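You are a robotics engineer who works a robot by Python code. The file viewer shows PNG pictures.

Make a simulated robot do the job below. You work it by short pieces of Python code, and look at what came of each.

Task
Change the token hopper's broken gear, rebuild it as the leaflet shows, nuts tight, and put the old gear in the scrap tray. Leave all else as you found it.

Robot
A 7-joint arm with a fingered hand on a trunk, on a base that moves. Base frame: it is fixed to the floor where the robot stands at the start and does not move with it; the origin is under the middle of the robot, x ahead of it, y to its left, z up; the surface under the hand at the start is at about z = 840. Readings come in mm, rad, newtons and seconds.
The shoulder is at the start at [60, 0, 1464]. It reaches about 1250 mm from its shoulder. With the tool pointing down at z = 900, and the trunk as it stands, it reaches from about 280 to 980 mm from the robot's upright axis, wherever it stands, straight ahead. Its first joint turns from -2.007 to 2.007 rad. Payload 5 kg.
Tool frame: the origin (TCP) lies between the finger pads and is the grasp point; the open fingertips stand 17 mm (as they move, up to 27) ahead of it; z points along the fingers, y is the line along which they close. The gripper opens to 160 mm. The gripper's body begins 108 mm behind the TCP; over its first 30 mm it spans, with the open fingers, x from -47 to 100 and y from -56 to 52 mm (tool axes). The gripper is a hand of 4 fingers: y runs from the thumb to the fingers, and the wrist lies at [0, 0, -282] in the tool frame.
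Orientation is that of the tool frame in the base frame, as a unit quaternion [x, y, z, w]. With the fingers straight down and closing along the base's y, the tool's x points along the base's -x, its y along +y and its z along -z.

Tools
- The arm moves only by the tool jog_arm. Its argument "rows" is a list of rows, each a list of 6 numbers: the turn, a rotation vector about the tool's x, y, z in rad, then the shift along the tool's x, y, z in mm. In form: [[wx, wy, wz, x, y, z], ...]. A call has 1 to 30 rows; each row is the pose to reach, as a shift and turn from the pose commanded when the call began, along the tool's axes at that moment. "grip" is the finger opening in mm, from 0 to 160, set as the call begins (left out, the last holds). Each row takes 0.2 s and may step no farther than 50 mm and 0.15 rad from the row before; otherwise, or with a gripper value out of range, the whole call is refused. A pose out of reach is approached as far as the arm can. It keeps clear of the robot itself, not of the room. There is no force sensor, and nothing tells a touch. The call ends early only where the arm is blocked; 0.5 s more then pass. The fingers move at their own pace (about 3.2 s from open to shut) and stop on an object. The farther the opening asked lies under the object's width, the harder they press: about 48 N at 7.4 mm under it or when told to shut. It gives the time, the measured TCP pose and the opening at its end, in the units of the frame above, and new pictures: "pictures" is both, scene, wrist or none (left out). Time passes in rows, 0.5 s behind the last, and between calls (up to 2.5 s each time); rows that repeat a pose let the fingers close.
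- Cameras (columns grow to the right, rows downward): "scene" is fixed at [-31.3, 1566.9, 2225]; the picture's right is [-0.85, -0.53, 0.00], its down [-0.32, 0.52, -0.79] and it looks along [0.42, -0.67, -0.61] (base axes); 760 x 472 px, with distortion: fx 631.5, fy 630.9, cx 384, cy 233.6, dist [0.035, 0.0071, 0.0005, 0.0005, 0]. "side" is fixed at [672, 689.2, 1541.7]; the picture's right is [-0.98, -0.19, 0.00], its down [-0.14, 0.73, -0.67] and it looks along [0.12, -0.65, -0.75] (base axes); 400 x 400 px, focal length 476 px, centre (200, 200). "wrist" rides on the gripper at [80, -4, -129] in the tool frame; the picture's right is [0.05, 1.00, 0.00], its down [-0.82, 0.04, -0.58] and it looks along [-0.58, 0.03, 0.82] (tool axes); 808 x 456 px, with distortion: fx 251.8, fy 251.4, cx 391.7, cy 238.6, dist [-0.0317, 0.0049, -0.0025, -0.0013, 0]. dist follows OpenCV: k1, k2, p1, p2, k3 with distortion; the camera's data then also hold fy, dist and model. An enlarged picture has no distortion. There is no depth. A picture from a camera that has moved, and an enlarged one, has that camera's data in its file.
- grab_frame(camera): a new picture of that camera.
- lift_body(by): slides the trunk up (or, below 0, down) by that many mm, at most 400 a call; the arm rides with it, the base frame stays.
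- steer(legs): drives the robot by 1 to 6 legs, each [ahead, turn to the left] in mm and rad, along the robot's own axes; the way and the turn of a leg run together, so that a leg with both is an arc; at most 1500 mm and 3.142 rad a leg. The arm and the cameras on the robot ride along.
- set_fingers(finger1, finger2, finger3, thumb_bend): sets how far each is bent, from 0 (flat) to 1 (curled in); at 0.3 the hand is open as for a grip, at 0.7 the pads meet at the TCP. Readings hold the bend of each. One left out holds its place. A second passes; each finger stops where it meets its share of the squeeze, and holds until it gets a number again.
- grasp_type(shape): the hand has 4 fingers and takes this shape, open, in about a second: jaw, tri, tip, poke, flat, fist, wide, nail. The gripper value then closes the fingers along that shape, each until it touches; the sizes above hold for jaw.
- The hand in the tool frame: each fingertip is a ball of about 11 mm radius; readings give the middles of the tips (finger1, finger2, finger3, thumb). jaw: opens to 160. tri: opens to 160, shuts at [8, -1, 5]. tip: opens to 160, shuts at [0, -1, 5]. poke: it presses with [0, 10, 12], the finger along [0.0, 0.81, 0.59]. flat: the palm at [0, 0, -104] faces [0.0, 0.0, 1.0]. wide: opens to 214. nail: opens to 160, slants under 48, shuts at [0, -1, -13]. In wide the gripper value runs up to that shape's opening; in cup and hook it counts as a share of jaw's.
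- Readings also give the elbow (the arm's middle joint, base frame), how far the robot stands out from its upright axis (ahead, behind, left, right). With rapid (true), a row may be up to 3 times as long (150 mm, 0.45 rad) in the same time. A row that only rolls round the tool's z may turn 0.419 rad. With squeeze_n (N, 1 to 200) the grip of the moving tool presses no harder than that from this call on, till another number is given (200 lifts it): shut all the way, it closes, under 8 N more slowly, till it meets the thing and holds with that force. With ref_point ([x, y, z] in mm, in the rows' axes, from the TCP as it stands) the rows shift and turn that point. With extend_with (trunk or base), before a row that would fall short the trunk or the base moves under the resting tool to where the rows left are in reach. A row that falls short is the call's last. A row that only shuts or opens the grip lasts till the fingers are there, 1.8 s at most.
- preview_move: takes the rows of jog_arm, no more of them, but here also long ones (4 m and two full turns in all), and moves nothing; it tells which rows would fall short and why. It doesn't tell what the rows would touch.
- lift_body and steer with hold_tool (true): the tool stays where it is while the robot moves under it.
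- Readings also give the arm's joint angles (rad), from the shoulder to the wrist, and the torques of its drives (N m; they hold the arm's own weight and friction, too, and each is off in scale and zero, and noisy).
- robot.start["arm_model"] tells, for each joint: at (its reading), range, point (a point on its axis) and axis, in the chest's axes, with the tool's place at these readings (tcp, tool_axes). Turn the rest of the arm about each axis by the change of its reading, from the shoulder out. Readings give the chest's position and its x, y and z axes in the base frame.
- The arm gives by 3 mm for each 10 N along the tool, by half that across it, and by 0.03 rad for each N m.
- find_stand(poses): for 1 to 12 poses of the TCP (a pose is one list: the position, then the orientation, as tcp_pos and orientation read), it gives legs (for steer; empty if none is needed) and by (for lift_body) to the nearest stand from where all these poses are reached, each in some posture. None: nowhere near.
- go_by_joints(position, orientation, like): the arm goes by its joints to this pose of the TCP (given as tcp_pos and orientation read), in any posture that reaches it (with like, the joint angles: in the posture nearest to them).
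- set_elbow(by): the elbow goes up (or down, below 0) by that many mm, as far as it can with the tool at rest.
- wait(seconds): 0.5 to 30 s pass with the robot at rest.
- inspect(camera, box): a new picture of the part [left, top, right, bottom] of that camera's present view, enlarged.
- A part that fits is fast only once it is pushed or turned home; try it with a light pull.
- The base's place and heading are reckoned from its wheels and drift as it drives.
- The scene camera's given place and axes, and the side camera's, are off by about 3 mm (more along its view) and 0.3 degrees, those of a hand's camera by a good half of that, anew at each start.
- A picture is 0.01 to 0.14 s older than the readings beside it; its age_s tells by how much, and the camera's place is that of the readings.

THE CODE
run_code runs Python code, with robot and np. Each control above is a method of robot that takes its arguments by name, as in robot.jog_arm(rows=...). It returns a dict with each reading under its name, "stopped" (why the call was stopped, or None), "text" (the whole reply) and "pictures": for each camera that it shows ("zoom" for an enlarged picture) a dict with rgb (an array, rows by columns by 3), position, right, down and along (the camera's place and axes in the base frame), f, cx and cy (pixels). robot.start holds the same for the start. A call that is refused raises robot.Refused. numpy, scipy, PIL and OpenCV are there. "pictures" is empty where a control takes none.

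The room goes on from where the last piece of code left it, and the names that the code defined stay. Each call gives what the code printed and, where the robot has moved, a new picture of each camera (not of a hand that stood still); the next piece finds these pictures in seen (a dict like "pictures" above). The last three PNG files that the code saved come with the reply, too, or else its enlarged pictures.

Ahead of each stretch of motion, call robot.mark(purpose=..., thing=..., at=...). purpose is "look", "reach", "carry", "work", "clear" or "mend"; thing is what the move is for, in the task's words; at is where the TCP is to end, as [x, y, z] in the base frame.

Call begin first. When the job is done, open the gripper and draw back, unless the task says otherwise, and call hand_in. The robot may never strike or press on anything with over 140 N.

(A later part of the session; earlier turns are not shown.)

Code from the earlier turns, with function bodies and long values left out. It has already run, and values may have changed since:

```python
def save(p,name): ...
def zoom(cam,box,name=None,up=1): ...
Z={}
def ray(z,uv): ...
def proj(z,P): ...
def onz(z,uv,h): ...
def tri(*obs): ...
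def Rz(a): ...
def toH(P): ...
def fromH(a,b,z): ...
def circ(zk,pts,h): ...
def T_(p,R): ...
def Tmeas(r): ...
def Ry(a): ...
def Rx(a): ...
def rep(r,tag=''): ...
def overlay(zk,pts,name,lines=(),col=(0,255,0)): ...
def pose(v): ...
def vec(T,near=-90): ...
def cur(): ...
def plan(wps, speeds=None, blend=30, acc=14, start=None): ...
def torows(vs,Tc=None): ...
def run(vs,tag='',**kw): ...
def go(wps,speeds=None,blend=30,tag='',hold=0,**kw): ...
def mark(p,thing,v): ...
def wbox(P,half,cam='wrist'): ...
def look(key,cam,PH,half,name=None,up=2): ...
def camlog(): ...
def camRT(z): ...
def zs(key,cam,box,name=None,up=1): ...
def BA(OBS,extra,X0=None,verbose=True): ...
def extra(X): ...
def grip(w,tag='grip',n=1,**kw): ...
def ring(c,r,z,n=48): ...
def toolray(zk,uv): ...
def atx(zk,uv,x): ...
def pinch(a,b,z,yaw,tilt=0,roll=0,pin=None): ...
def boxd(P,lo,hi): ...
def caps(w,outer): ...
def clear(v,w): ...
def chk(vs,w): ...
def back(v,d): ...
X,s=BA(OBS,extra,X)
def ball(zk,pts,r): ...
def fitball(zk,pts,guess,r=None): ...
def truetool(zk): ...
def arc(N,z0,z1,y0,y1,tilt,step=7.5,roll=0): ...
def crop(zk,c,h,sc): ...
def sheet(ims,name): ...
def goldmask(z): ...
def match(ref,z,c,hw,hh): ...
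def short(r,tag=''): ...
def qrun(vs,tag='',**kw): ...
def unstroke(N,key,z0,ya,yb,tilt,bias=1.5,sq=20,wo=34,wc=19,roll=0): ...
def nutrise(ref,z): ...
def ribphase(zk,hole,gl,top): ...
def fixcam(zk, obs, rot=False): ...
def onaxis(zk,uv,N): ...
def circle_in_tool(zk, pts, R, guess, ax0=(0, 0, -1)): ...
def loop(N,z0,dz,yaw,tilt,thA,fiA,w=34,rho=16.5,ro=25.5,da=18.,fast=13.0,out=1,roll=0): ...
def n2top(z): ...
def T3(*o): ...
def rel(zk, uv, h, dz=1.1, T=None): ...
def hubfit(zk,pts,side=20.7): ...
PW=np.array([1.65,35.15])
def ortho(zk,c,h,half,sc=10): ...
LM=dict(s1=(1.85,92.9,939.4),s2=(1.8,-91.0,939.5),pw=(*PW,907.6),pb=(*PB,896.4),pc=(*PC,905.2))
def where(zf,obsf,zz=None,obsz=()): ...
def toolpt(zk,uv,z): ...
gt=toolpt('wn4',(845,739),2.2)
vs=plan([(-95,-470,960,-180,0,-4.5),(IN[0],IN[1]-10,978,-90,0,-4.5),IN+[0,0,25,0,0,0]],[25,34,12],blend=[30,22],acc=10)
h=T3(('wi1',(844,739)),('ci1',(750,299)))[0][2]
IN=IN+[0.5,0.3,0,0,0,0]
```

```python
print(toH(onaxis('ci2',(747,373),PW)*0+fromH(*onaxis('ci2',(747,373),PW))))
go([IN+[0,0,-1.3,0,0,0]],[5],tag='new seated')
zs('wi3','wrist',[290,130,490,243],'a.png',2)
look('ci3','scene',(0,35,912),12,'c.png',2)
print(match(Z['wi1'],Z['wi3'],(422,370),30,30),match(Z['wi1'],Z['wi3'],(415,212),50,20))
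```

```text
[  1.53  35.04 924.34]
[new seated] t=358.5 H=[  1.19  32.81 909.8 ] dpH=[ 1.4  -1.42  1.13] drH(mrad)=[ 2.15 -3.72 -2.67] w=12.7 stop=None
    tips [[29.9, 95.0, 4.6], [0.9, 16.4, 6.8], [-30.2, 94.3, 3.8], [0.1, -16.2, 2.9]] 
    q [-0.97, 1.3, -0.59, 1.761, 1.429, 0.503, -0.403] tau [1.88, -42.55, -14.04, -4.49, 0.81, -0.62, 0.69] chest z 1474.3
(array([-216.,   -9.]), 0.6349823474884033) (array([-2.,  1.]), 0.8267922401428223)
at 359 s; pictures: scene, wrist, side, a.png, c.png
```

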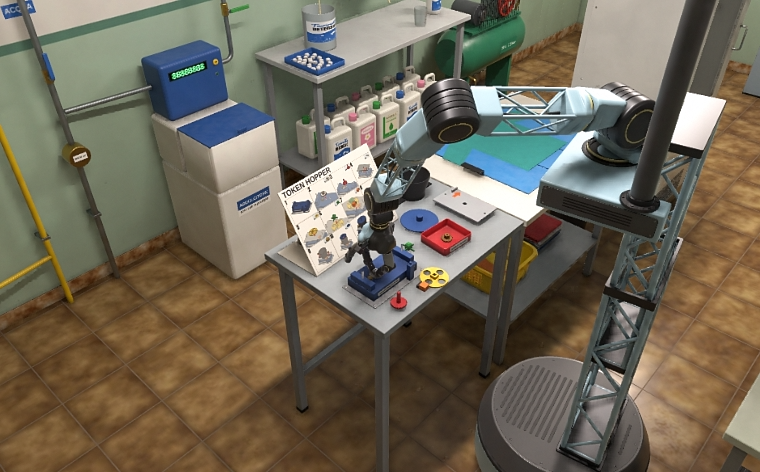

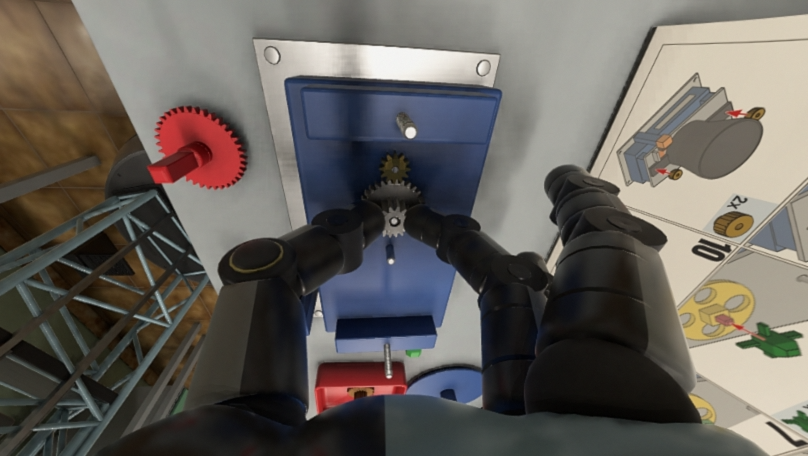

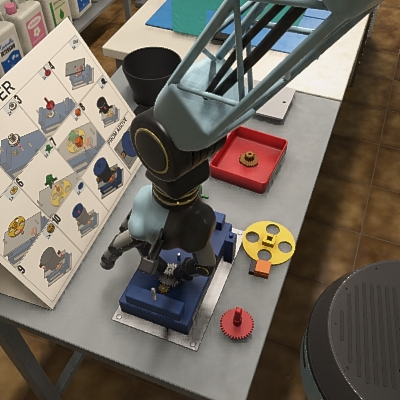

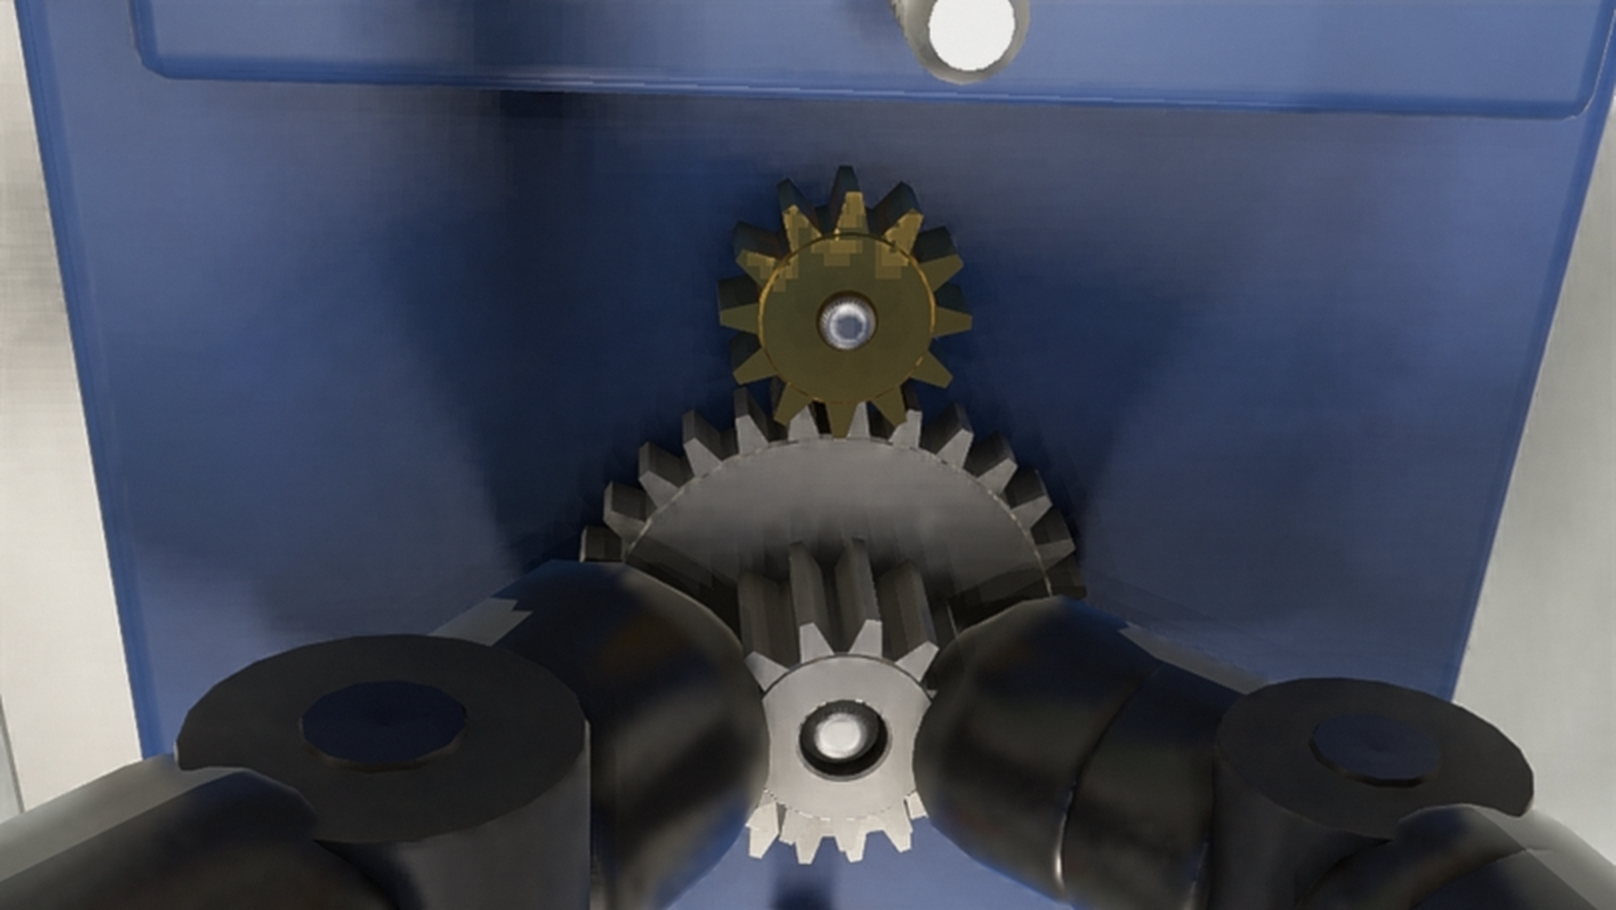

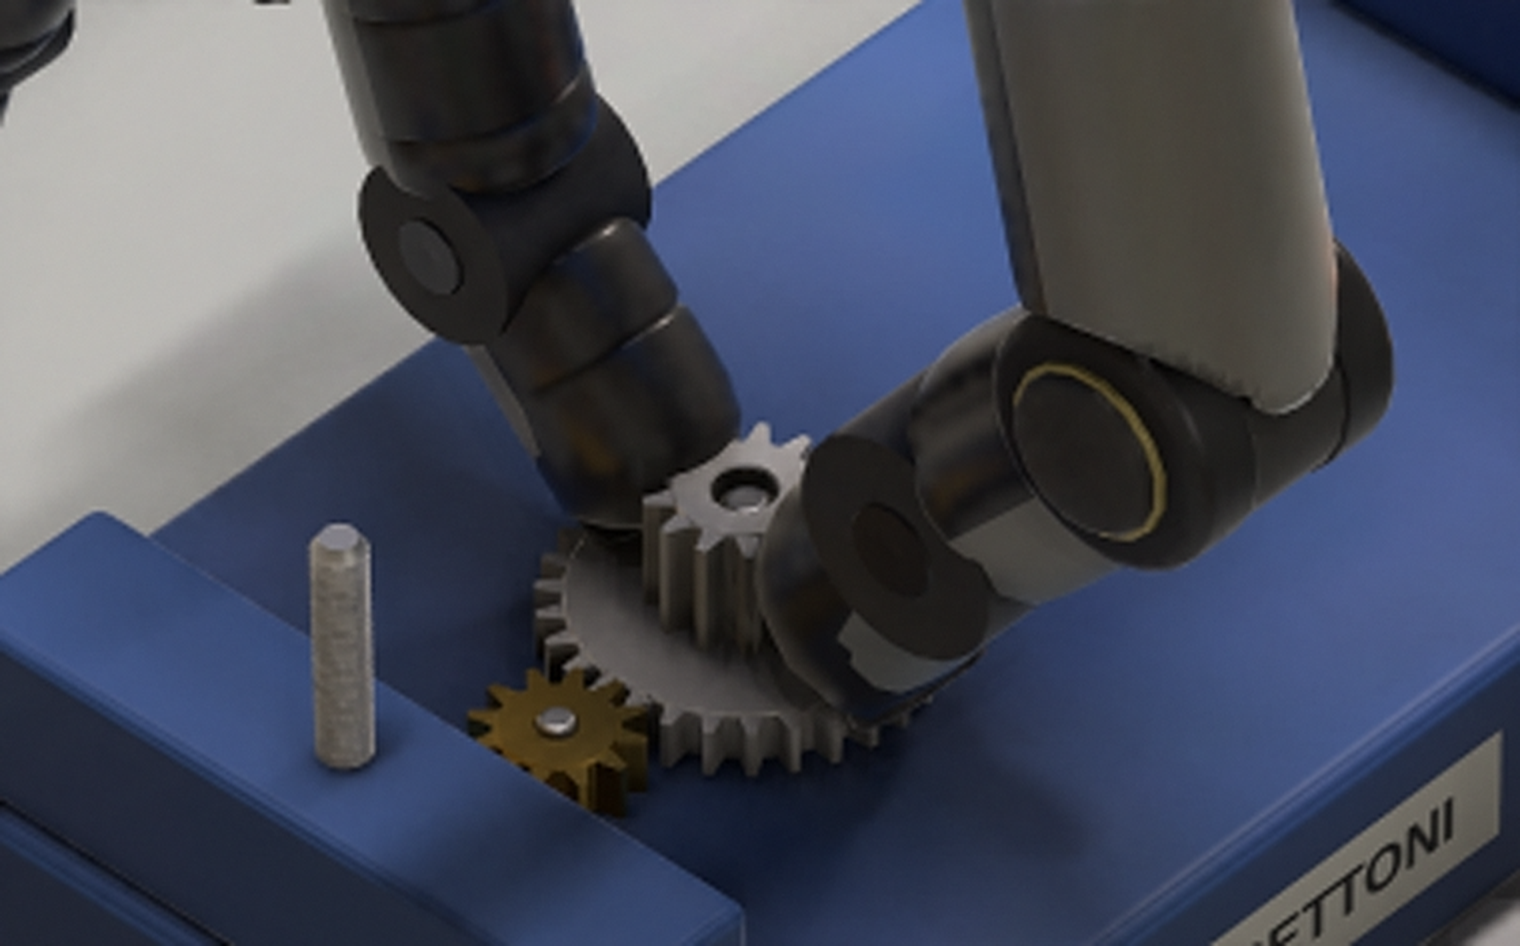

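```python
print(onaxis('ci3',(745,489),PW))
mark('clear','new gear',IN+[0,0,50,0,0,0])
go([IN+[0,0,-0.6,0,0,0]],[2],tag='release new',grip=24,hold=1)
RG2=pinch(-121.5,61,893.3,0,0,-3.5)
mark('reach','red gear',RG2)
vs=plan([IN+[0,0,55,0,0,0],(RG2[0],RG2[1],966,0,0,-3.5),RG2+[0,0,33,0,0,0]],[22,42,14],blend=[22,20])
chk(vs[1:],24)
run(vs,'over red')
zs('wr7','wrist',[290,130,490,243],'a.png',2)
look('ci4','scene',(0,35,912),12,'c.png',2)
```

```text
[  1.78  35.28 909.03]
[release new] t=360.2 H=[  1.47  32.96 909.9 ] dpH=[ 1.68 -1.26  0.53] drH(mrad)=[-2.53  0.16 -1.32] w=24.8 stop=None
    tips [[30.3, 122.1, -12.9], [0.2, 23.1, 6.1], [-30.0, 123.3, -13.2], [0.2, -24.0, 3.6]] 
    q [-0.972, 1.302, -0.593, 1.758, 1.419, 0.51, -0.391] tau [1.57, -42.31, -13.88, -3.49, 0.51, -0.27, 0.8] chest z 1474.3
17 rows; clearance bowl,deck,orange,rib,leaflet,table,boxes [1009.    36.9   57.  1009.    87.7   63.9   15.2] [ 0  0 16  0  0 16  8]
[over red] t=364.3 H=[-122.14   59.    930.8 ] dpH=[-0.64 -1.74  0.31] drH(mrad)=[-0.77 -0.33 -1.12] w=25.4 stop=None
    tips [[30.5, 124.6, -14.2], [0.2, 23.1, 6.1], [-30.6, 125.5, -14.5], [-0.4, -25.9, 4.1]] 
    q [-0.888, 1.121, -0.297, 1.957, 1.473, 0.302, -2.084] tau [1.53, -40.91, -7.67, -3.2, 0.54, 0.03, 0.74] chest z 1472.1
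at 364 s; pictures: scene, wrist, side, a.png, c.png
```

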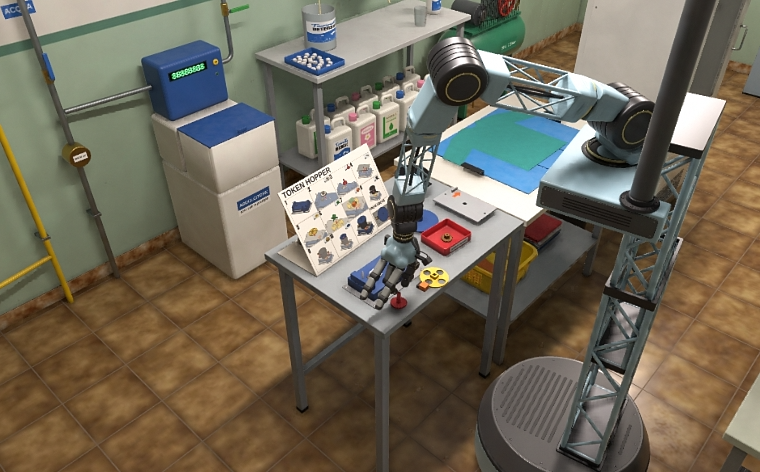

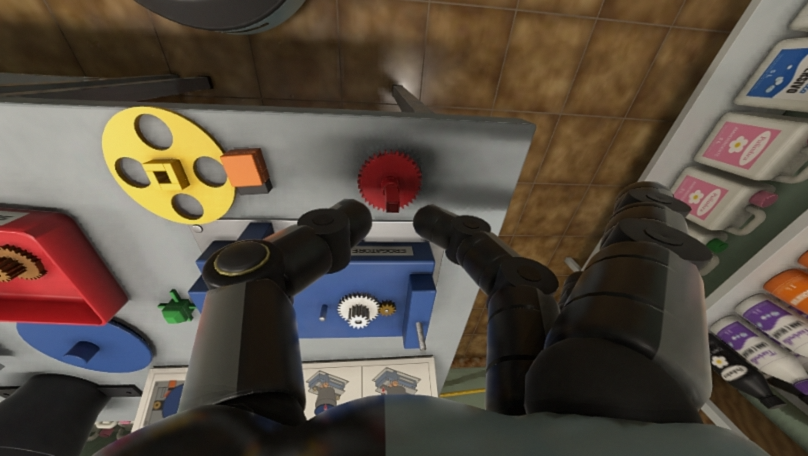

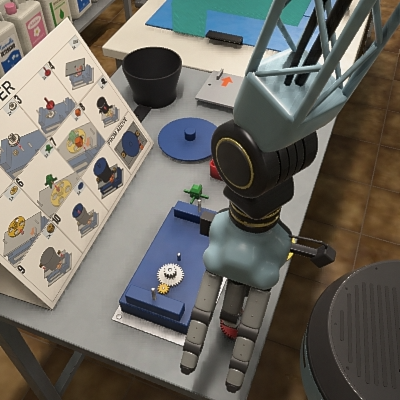

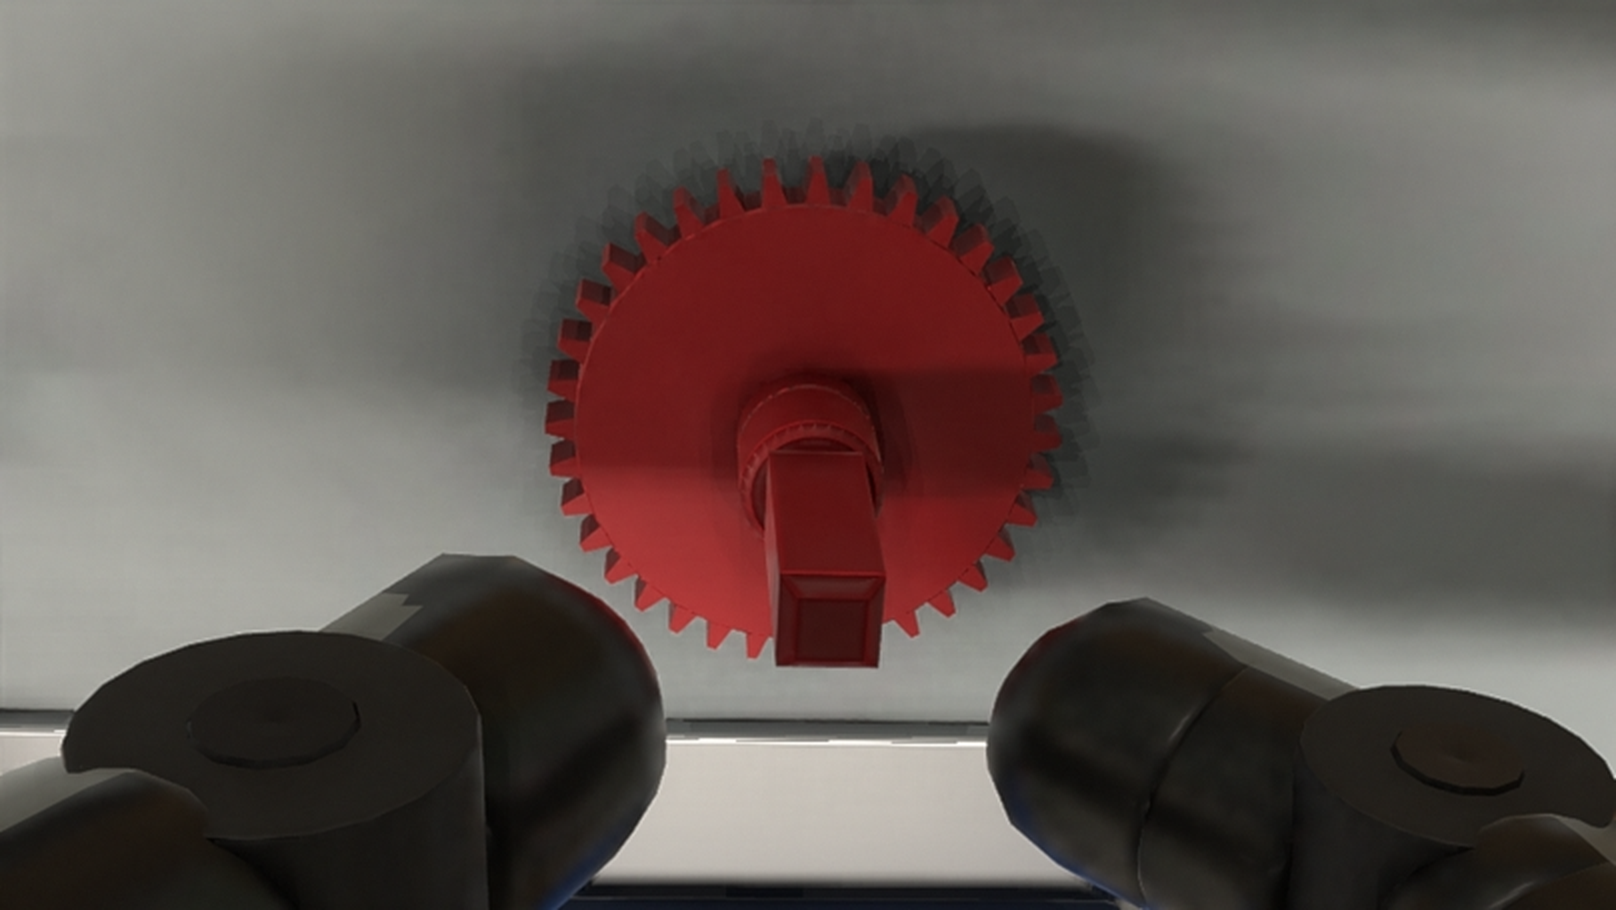

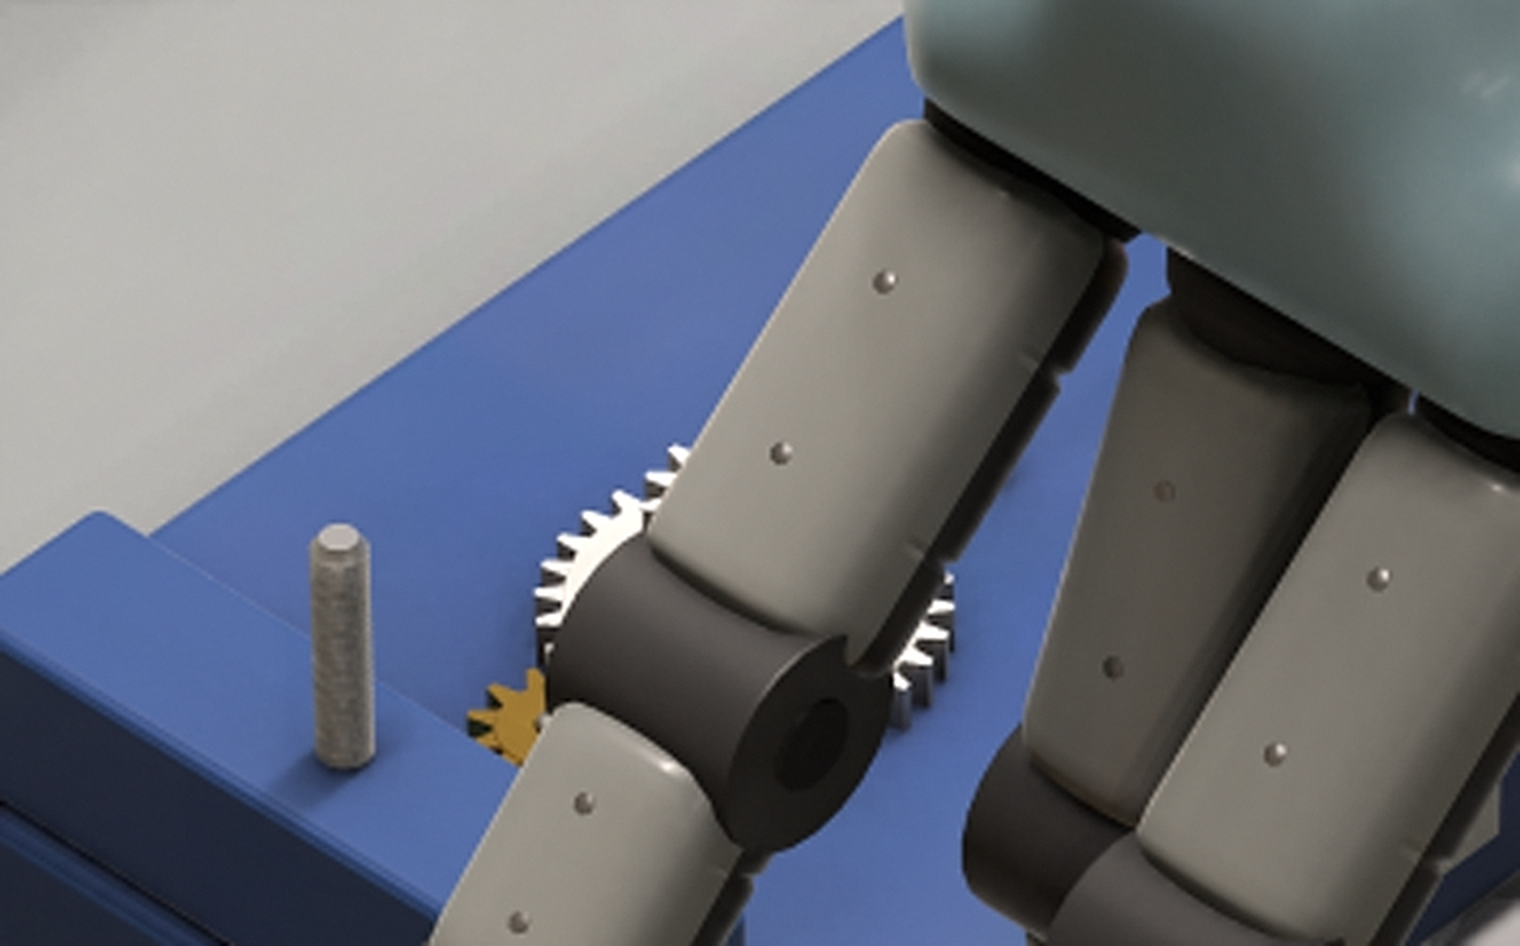

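```python
c,ax,e=circle_in_tool('wr7',[(577,415),(590,335),(640,265),(720,218),(810,204),(900,222),(975,270),(1022,340),(1033,420),(1010,510),(940,590),(640,565)],22.9,(0,0,66)); print(c,ax,e)
g=rel('wr7',(829,628),907.3,dz=0.8); print(g)
RG2=pinch(g[0],g[1]+0.1,893.9,0,0,-3.5)
mark('reach','red gear',RG2)
go([RG2],[14],tag='at red')
zs('wr8','wrist',[290,130,490,243],'a.png',2)
print(match(Z['wr6'],Z['wr8'],(425,412),28,28),match(Z['wr3'],Z['wr8'],(421,410),28,26))
```

```text
[ 1.07 -1.73 61.36] [-0.04  0.01 -1.  ] 0.20299133630174282
[-120.45   62.81  907.3 ]
[at red] t=365.4 H=[-121.58   63.59  899.9 ] dpH=[-1.14  0.93  1.81] drH(mrad)=[-0.77 -0.33 -1.12] w=25.4 stop=None
    tips [[30.5, 124.6, -14.2], [0.2, 23.1, 6.1], [-30.6, 125.5, -14.5], [-0.4, -25.9, 4.1]] 
    q [-0.871, 1.182, -0.274, 1.911, 1.532, 0.288, -2.138] tau [2.26, -41.32, -7.4, -2.75, 0.56, 0.01, 0.75] chest z 1473.7
(array([-20., -10.]), 0.9258241057395935) (array([-14.,  -6.]), 0.8092021942138672)
at 365 s; pictures: scene, wrist, side, a.png
```

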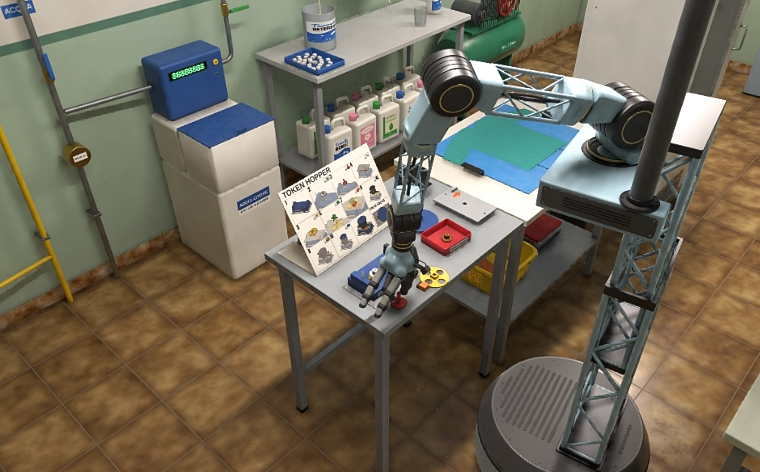

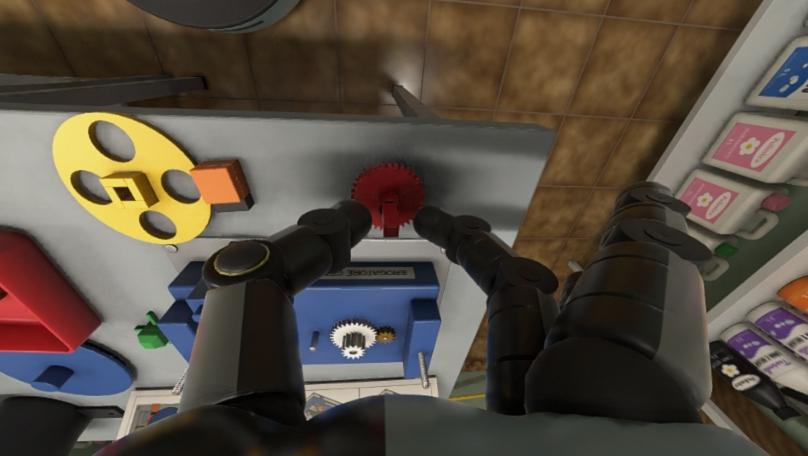

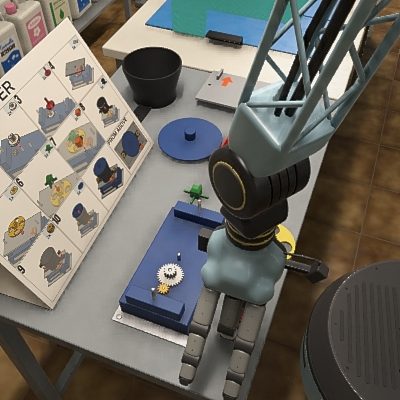

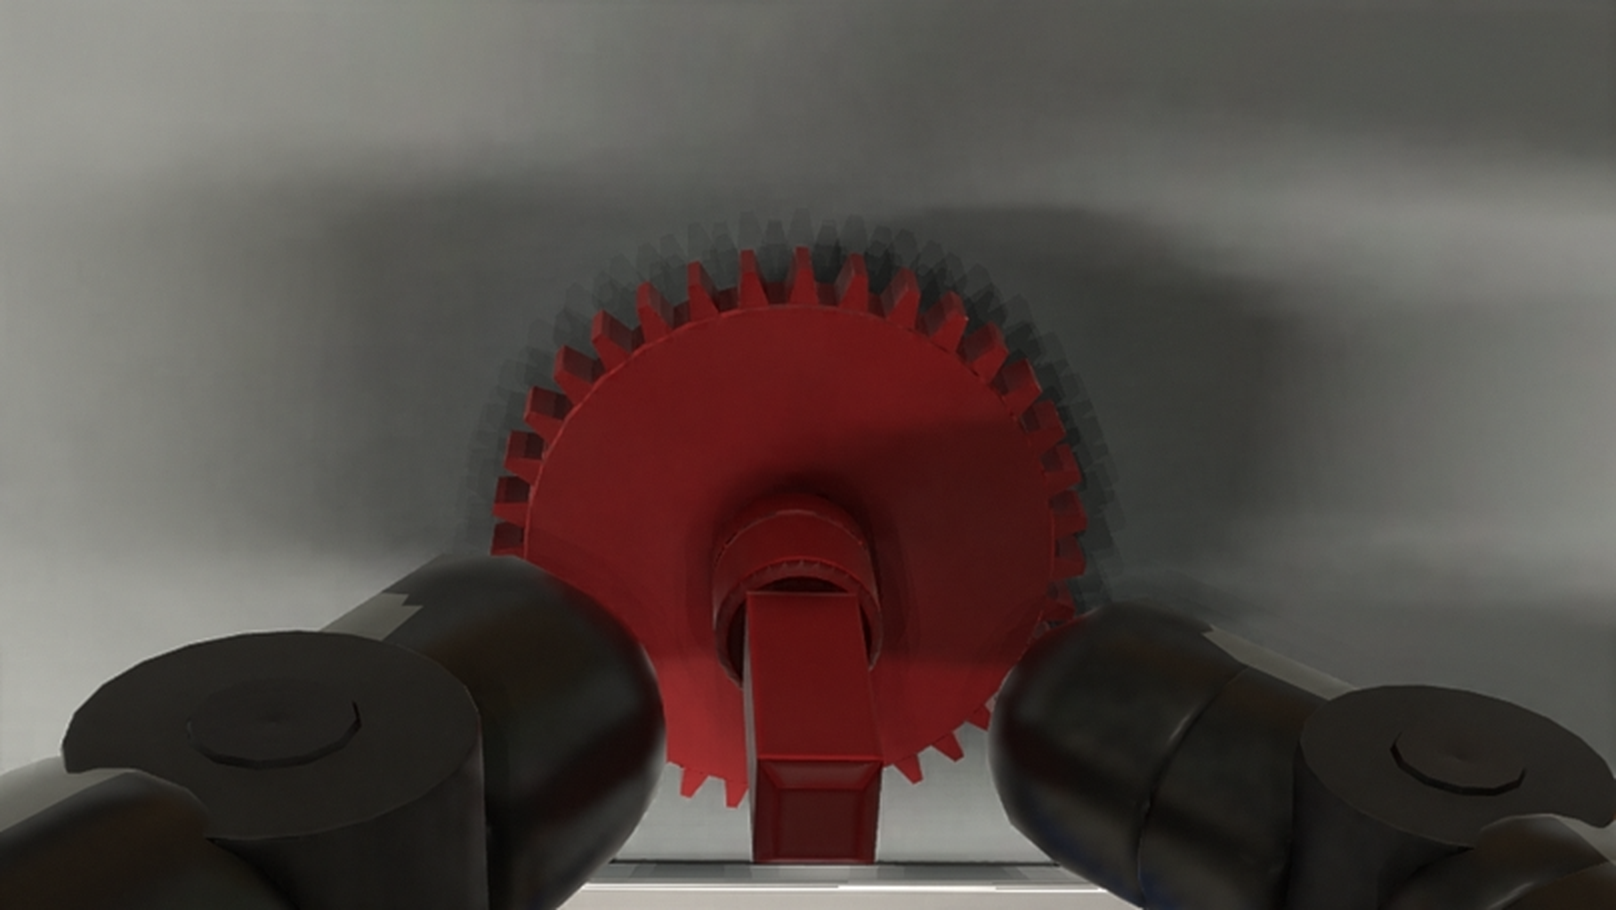

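```python
RG2=RG2+[0,-1.7,-0.8,0,0,0]
go([RG2],[3],tag='pinch red',grip=0,squeeze_n=14,hold=4)
zs('wr9','wrist',[290,130,490,243],'a.png',2)
RI=pinch(1.3,0.9,931.3,0,0,-3.5)
mark('carry','red gear',RI)
vs=plan([RG2+[0,0,76,0,0,0],RI+[0,0,36,0,0,0],RI+[0,0,22,0,0,0]],[20,26,8],blend=[22,10],acc=10)
chk(vs,6); print(np.round(np.array(vs),1)[:,:3].tolist())
run(vs,'red over pin')
zs('wr10','wrist',[290,130,490,243],'b.png',2)
zs('wr10f','wrist',[0,0,808,456],None,2)
look('cr10','scene',(0,10,925),19,'c.png',2)
```

```text
[pinch red] t=366.8 H=[-121.35   59.66  899.1 ] dpH=[-0.9  -1.29  1.81] drH(mrad)=[-0.77 -0.33 -1.12] w=6.2 stop=None
    tips [[29.4, 120.1, -11.4], [0.4, 11.4, 6.2], [-30.5, 119.0, -10.9], [0.0, -16.2, 2.1]] 
    q [-0.864, 1.18, -0.269, 1.916, 1.548, 0.283, -2.159] tau [1.36, -40.65, -7.89, -3.42, 0.38, 0.1, 0.81] chest z 1473.7
12 rows; clearance bowl,deck,orange,rib,leaflet,table,boxes [1009.    44.    46.5 1009.   162.4   39.1   20.6] [ 0  0  0  0 11  0 11]
[[-120.4, 61.0, 905.4], [-120.4, 61.0, 921.9], [-120.4, 61.0, 940.6], [-119.6, 60.5, 959.5], [-105.7, 53.6, 972.6], [-83.9, 42.9, 972.8], [-62.2, 32.1, 972.4], [-40.4, 21.3, 972.1], [-18.8, 10.6, 971.8], [-2.7, 2.6, 970.8], [1.3, 0.6, 963.2], [1.3, 0.6, 957.5]]
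[red over pin] t=369.6 H=[  1.25  -0.26 956.5 ] dpH=[-0.05 -0.9  -0.99] drH(mrad)=[-0.77 -0.33 -1.12] w=6.3 stop=None
    tips [[29.9, 94.7, 4.0], [0.4, 11.4, 6.2], [-29.8, 95.0, 4.5], [-0.2, -15.7, 3.0]] 
    q [-0.771, 1.134, -0.445, 1.845, 1.255, 0.469, -2.012] tau [1.95, -41.78, -10.2, -4.45, 0.61, -0.05, 0.73] chest z 1471.7
at 370 s; pictures: scene, wrist, side, a.png, b.png, c.png
```

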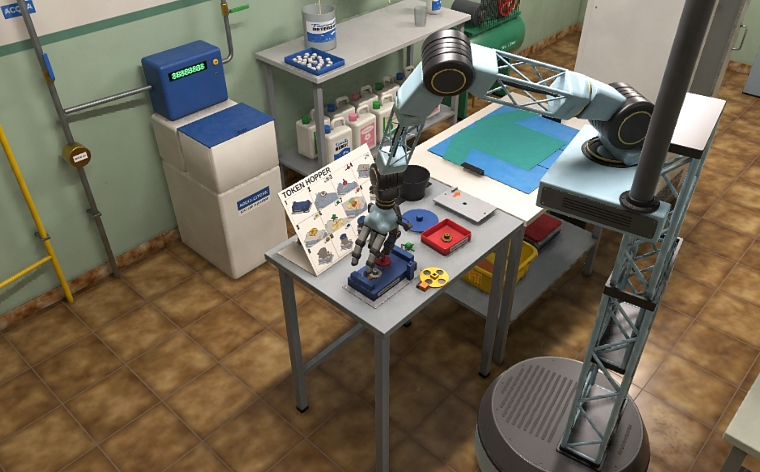

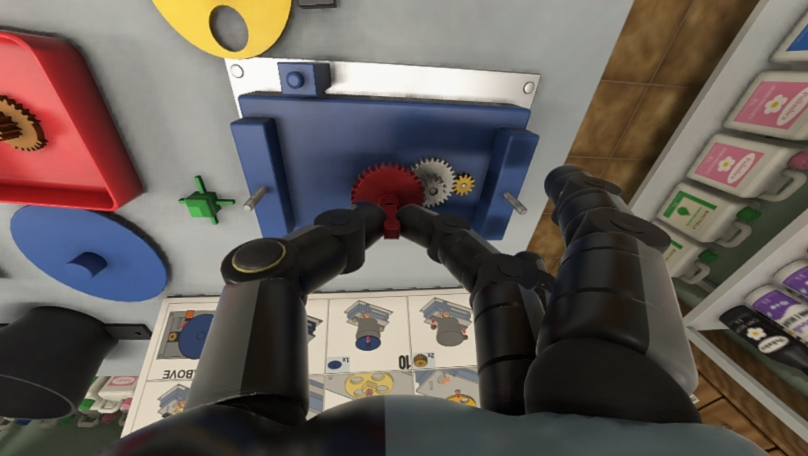

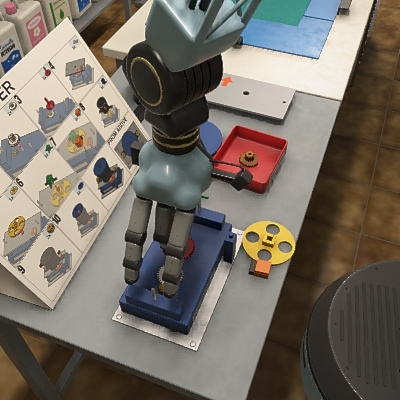

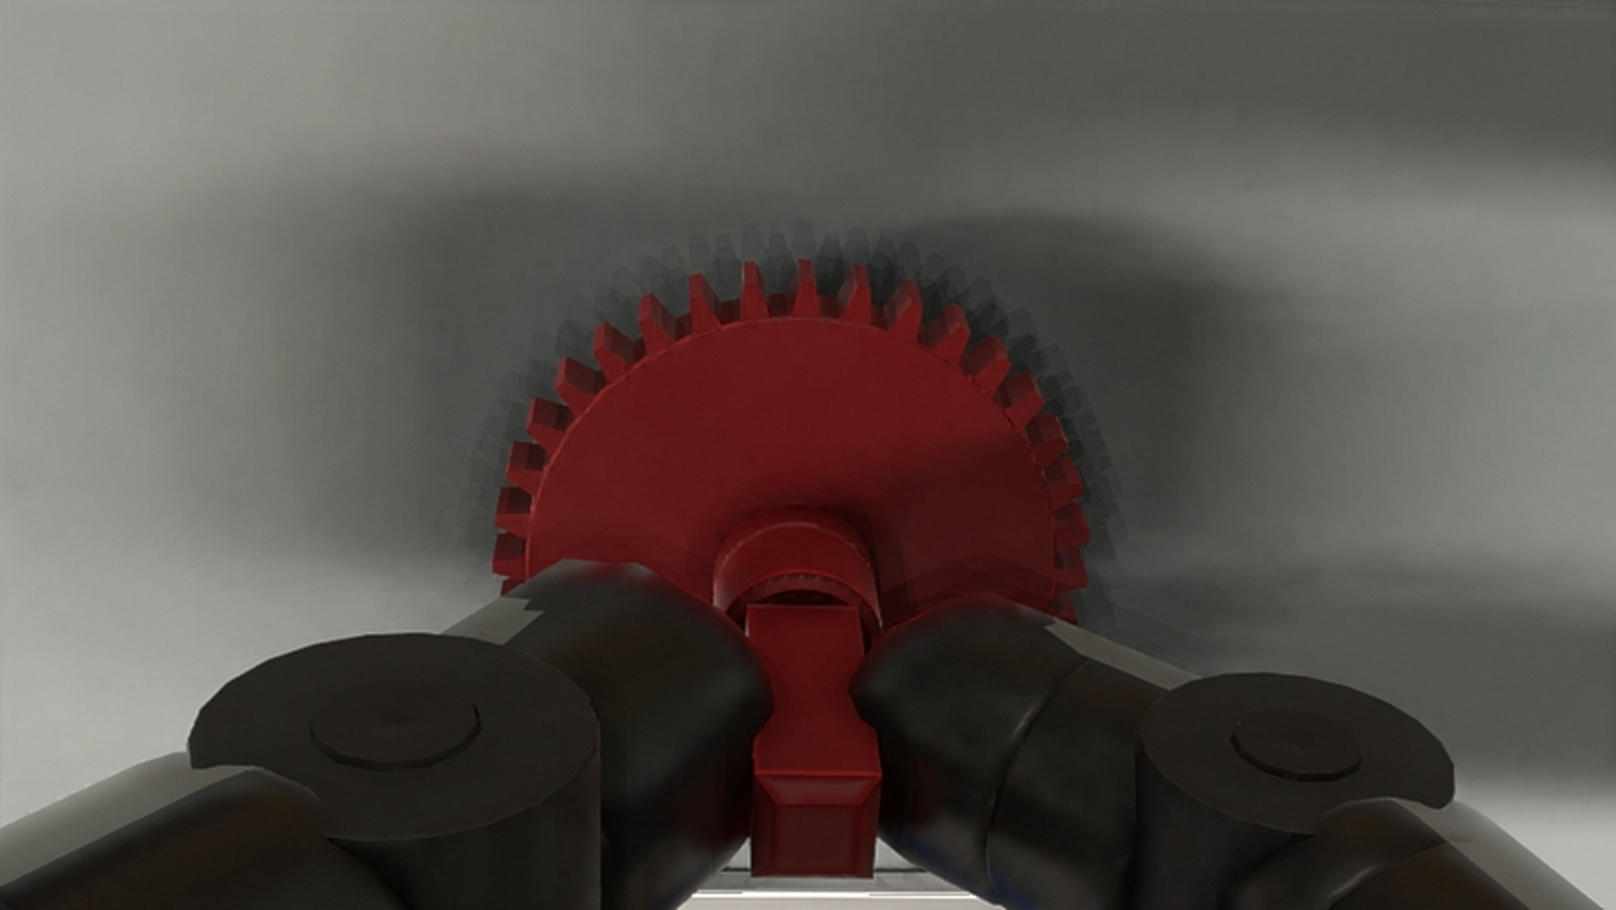

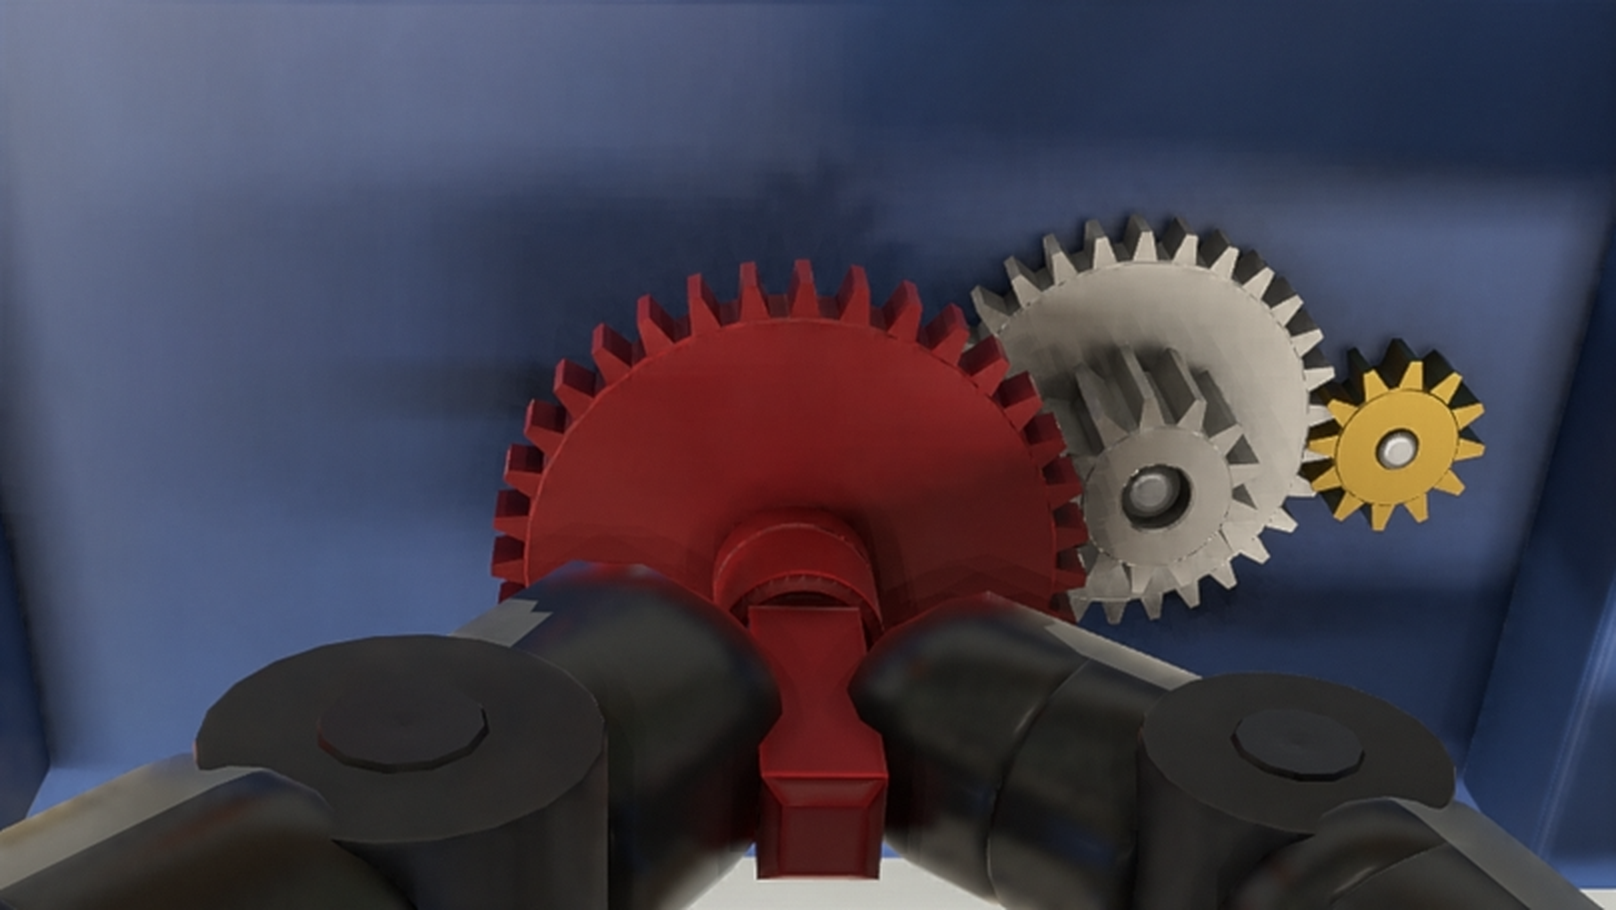

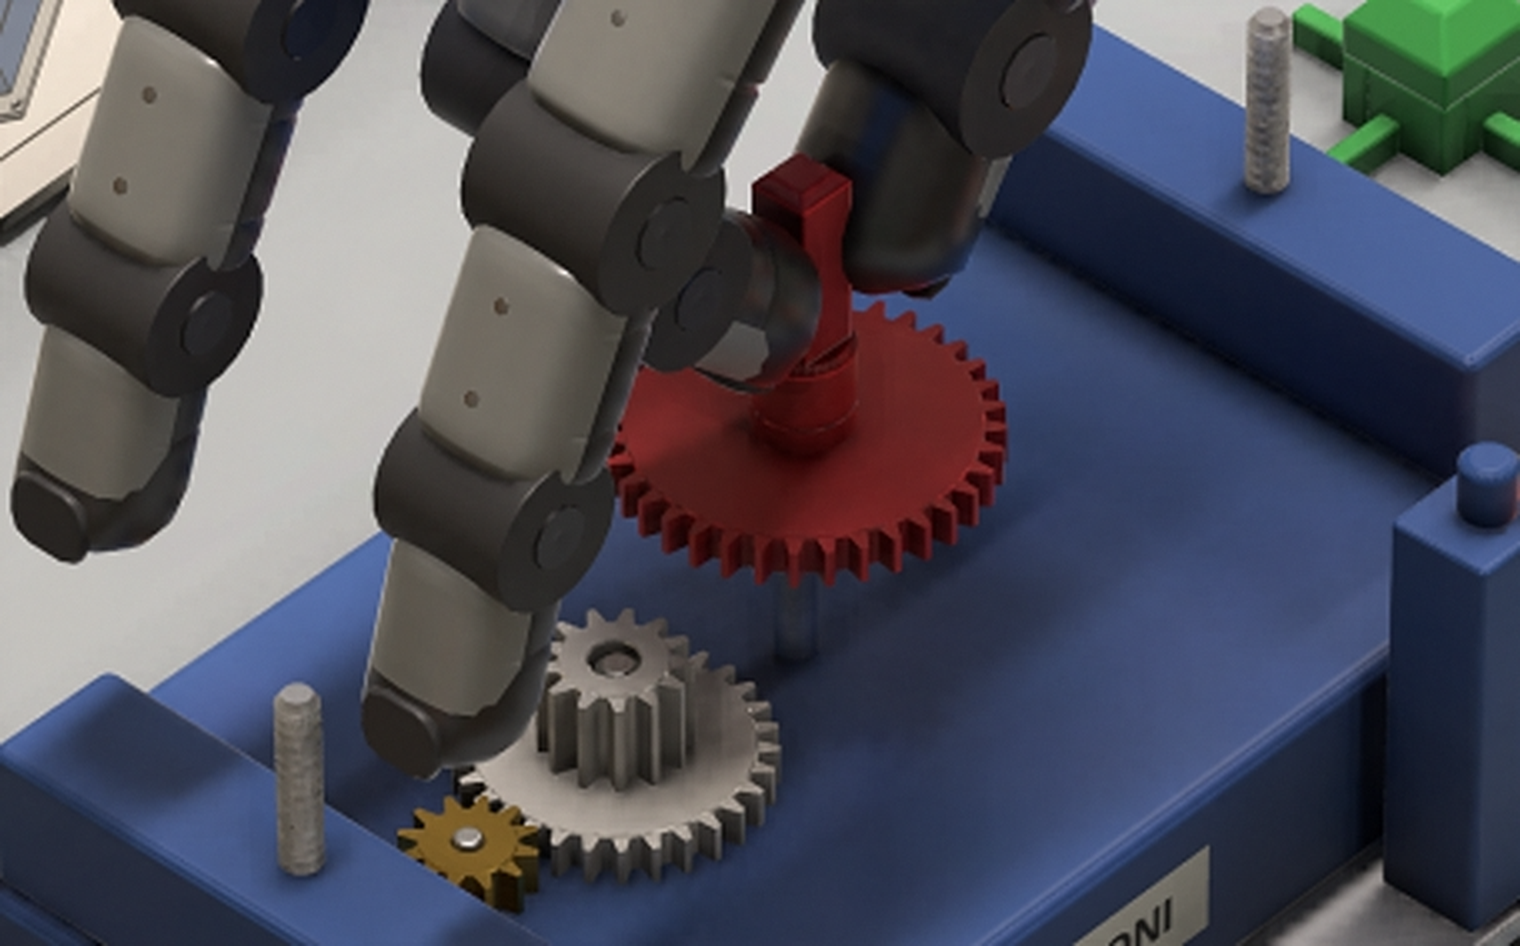

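```python
overlay('wr10f',[fromH(*LM['s1']),fromH(*LM['s2']),X['scrB'],X['scrC']],'a.png')
off=where('wr10f',[],'wr10',[('pb',(1397,449)),('pw',(1152,492))])
print('top',T3(('wr10',(821,839)),('cr10',(802,172))))
h=T3(('wr10',(821,839)),('cr10',(802,172)))[0][2]
P=[(528,545),(535,500),(565,430),(620,372),(690,335),(780,318),(860,326),(940,357),(1005,415),(1045,490),(1055,550)]
print('wheel',circ('wr10',P,h-42.3))
P3=[(545,545),(552,500),(582,430),(637,372),(707,335),(797,319),(877,327),(957,360),(1018,415),(1058,490),(1067,550)]
print('ref installed',circ('wr1',[(598,400),(615,310),(680,232),(760,192),(835,183),(920,200),(1000,260),(1045,350),(1048,440),(1010,530),(940,590),(650,535)],902.6))
```

```text
true [  1.87  -0.01 958.19  -0.13   0.02  -3.52] off [ 0.57 -0.65  0.7  -0.13  0.02 -0.02] res px 1.6
top (array([  2.4,  -0.7, 967. ]), np.float64(0.0))
wheel (array([ 2.66, -0.7 ]), np.float64(23.464073496102188))
ref installed (array([1.81, 1.1 ]), np.float64(23.51779386981672))
at 370 s; pictures: a.png
```

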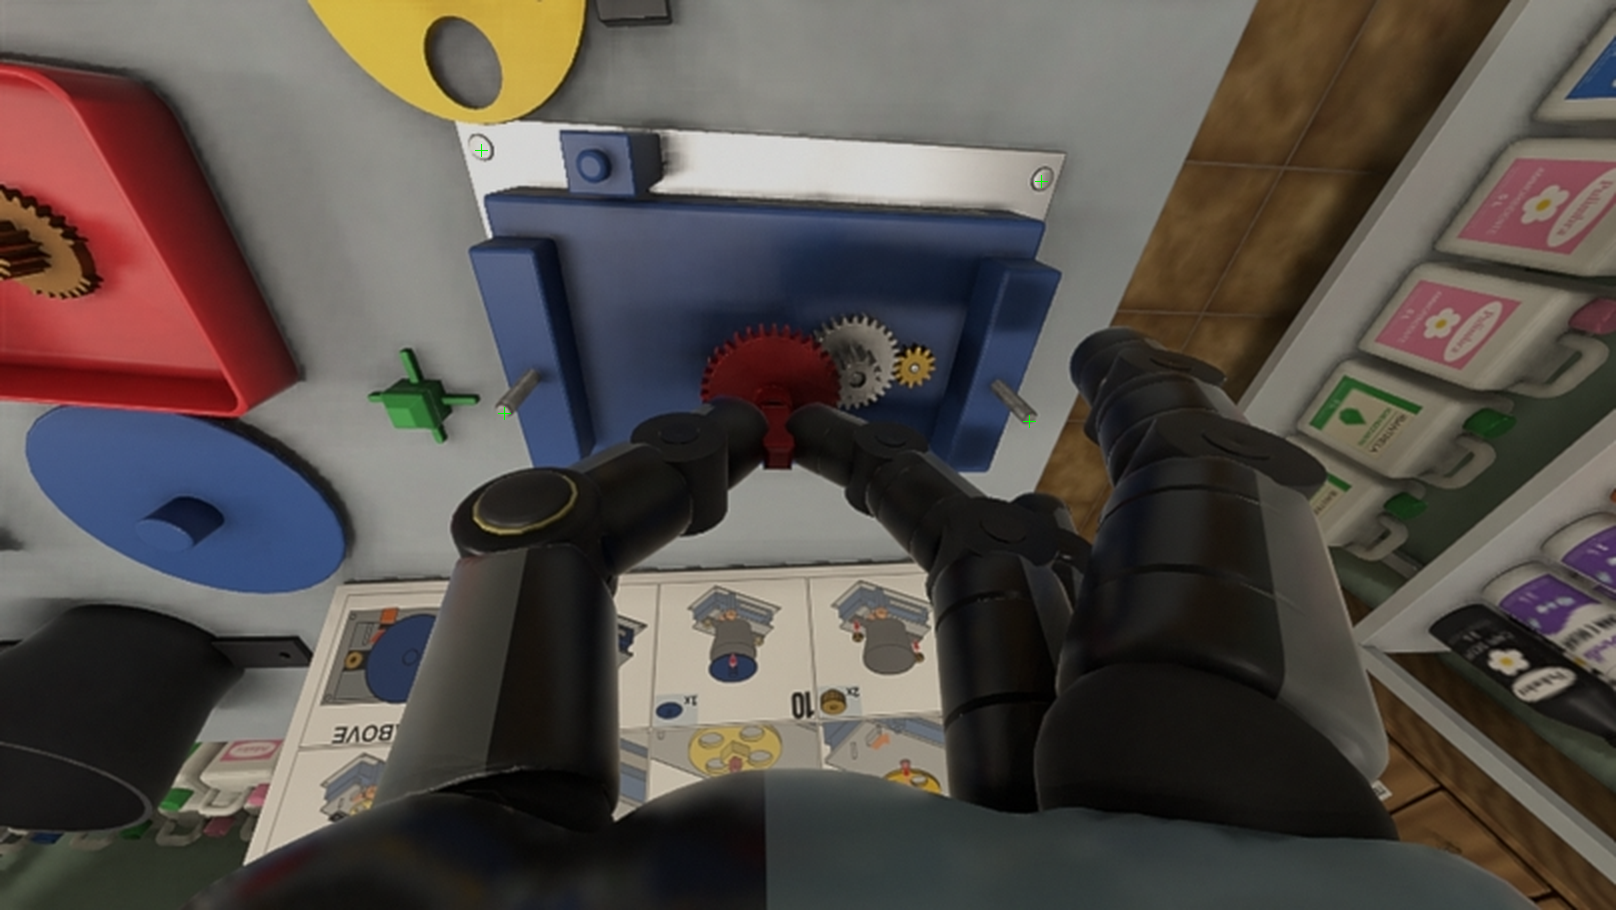

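```python
RI=RI+[-0.9,1.65,0,0,0,0]
go([RI+[0,0,17.8,0,0,0]],[3],tag='red align')
def redpos(k):
    zs(k,'wrist',[290,130,490,243],'b.png',2); zs(k+'f','wrist',[0,0,808,456],None,2); look('c'+k,'scene',(0,10,925),19,'c.png',2)
    d,s=match(Z['wr10'],Z[k],(698,224),22,22); d2,s2=match(Z['wr10'],Z[k],(576,246),18,18); d3,s3=match(Z['wr10'],Z[k],(410,415),30,26); d4,s4=match(Z['cr10'],Z['c'+k],(401,92),24,16); d5,s5=match(Z['wr10'],Z[k],(400,150),60,22)
    print(d,d2,d3,d4,d5,np.round([s,s2,s3,s4,s5],2))
    where(k+'f',[],k,[('pb',np.array((1397,449))+2*d),('pw',np.array((1152,492))+2*d2)])
    t=T3((k,np.array((821,839))+2*d3),('c'+k,np.array((802,172))+2*d4)); print('top',t,'wheel',circ(k,np.array(P)+2*d5,t[0][2]-42.3))
redpos('wr11')
```

```text
[red align] t=370.5 H=[  1.33   2.   953.6 ] dpH=[ 0.93 -0.3   0.31] drH(mrad)=[-0.78 -0.27 -3.11] w=6.3 stop=None
    tips [[29.9, 94.7, 4.0], [0.4, 11.4, 6.2], [-29.8, 95.0, 4.5], [-0.2, -15.7, 3.0]] 
    q [-0.778, 1.147, -0.45, 1.84, 1.274, 0.473, -2.023] tau [1.55, -41.96, -10.18, -4.49, 0.61, -0.03, 0.71] chest z 1473.0
[-3. 10.] [-4. 11.] [0. 0.] [-1. 14.] [0. 0.] [0.97 0.94 1.   0.99 0.99]
true [  0.92   1.18 955.04  -0.13  -0.03  -3.64] off [ 0.52 -1.11  1.75 -0.13 -0.03 -0.14] res px 1.6
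top (array([  1.6,   0.5, 963.5]), np.float64(0.0)) wheel (array([1.91, 0.58]), np.float64(23.517019019378953))
at 370 s; pictures: scene, wrist, side, b.png, c.png
```

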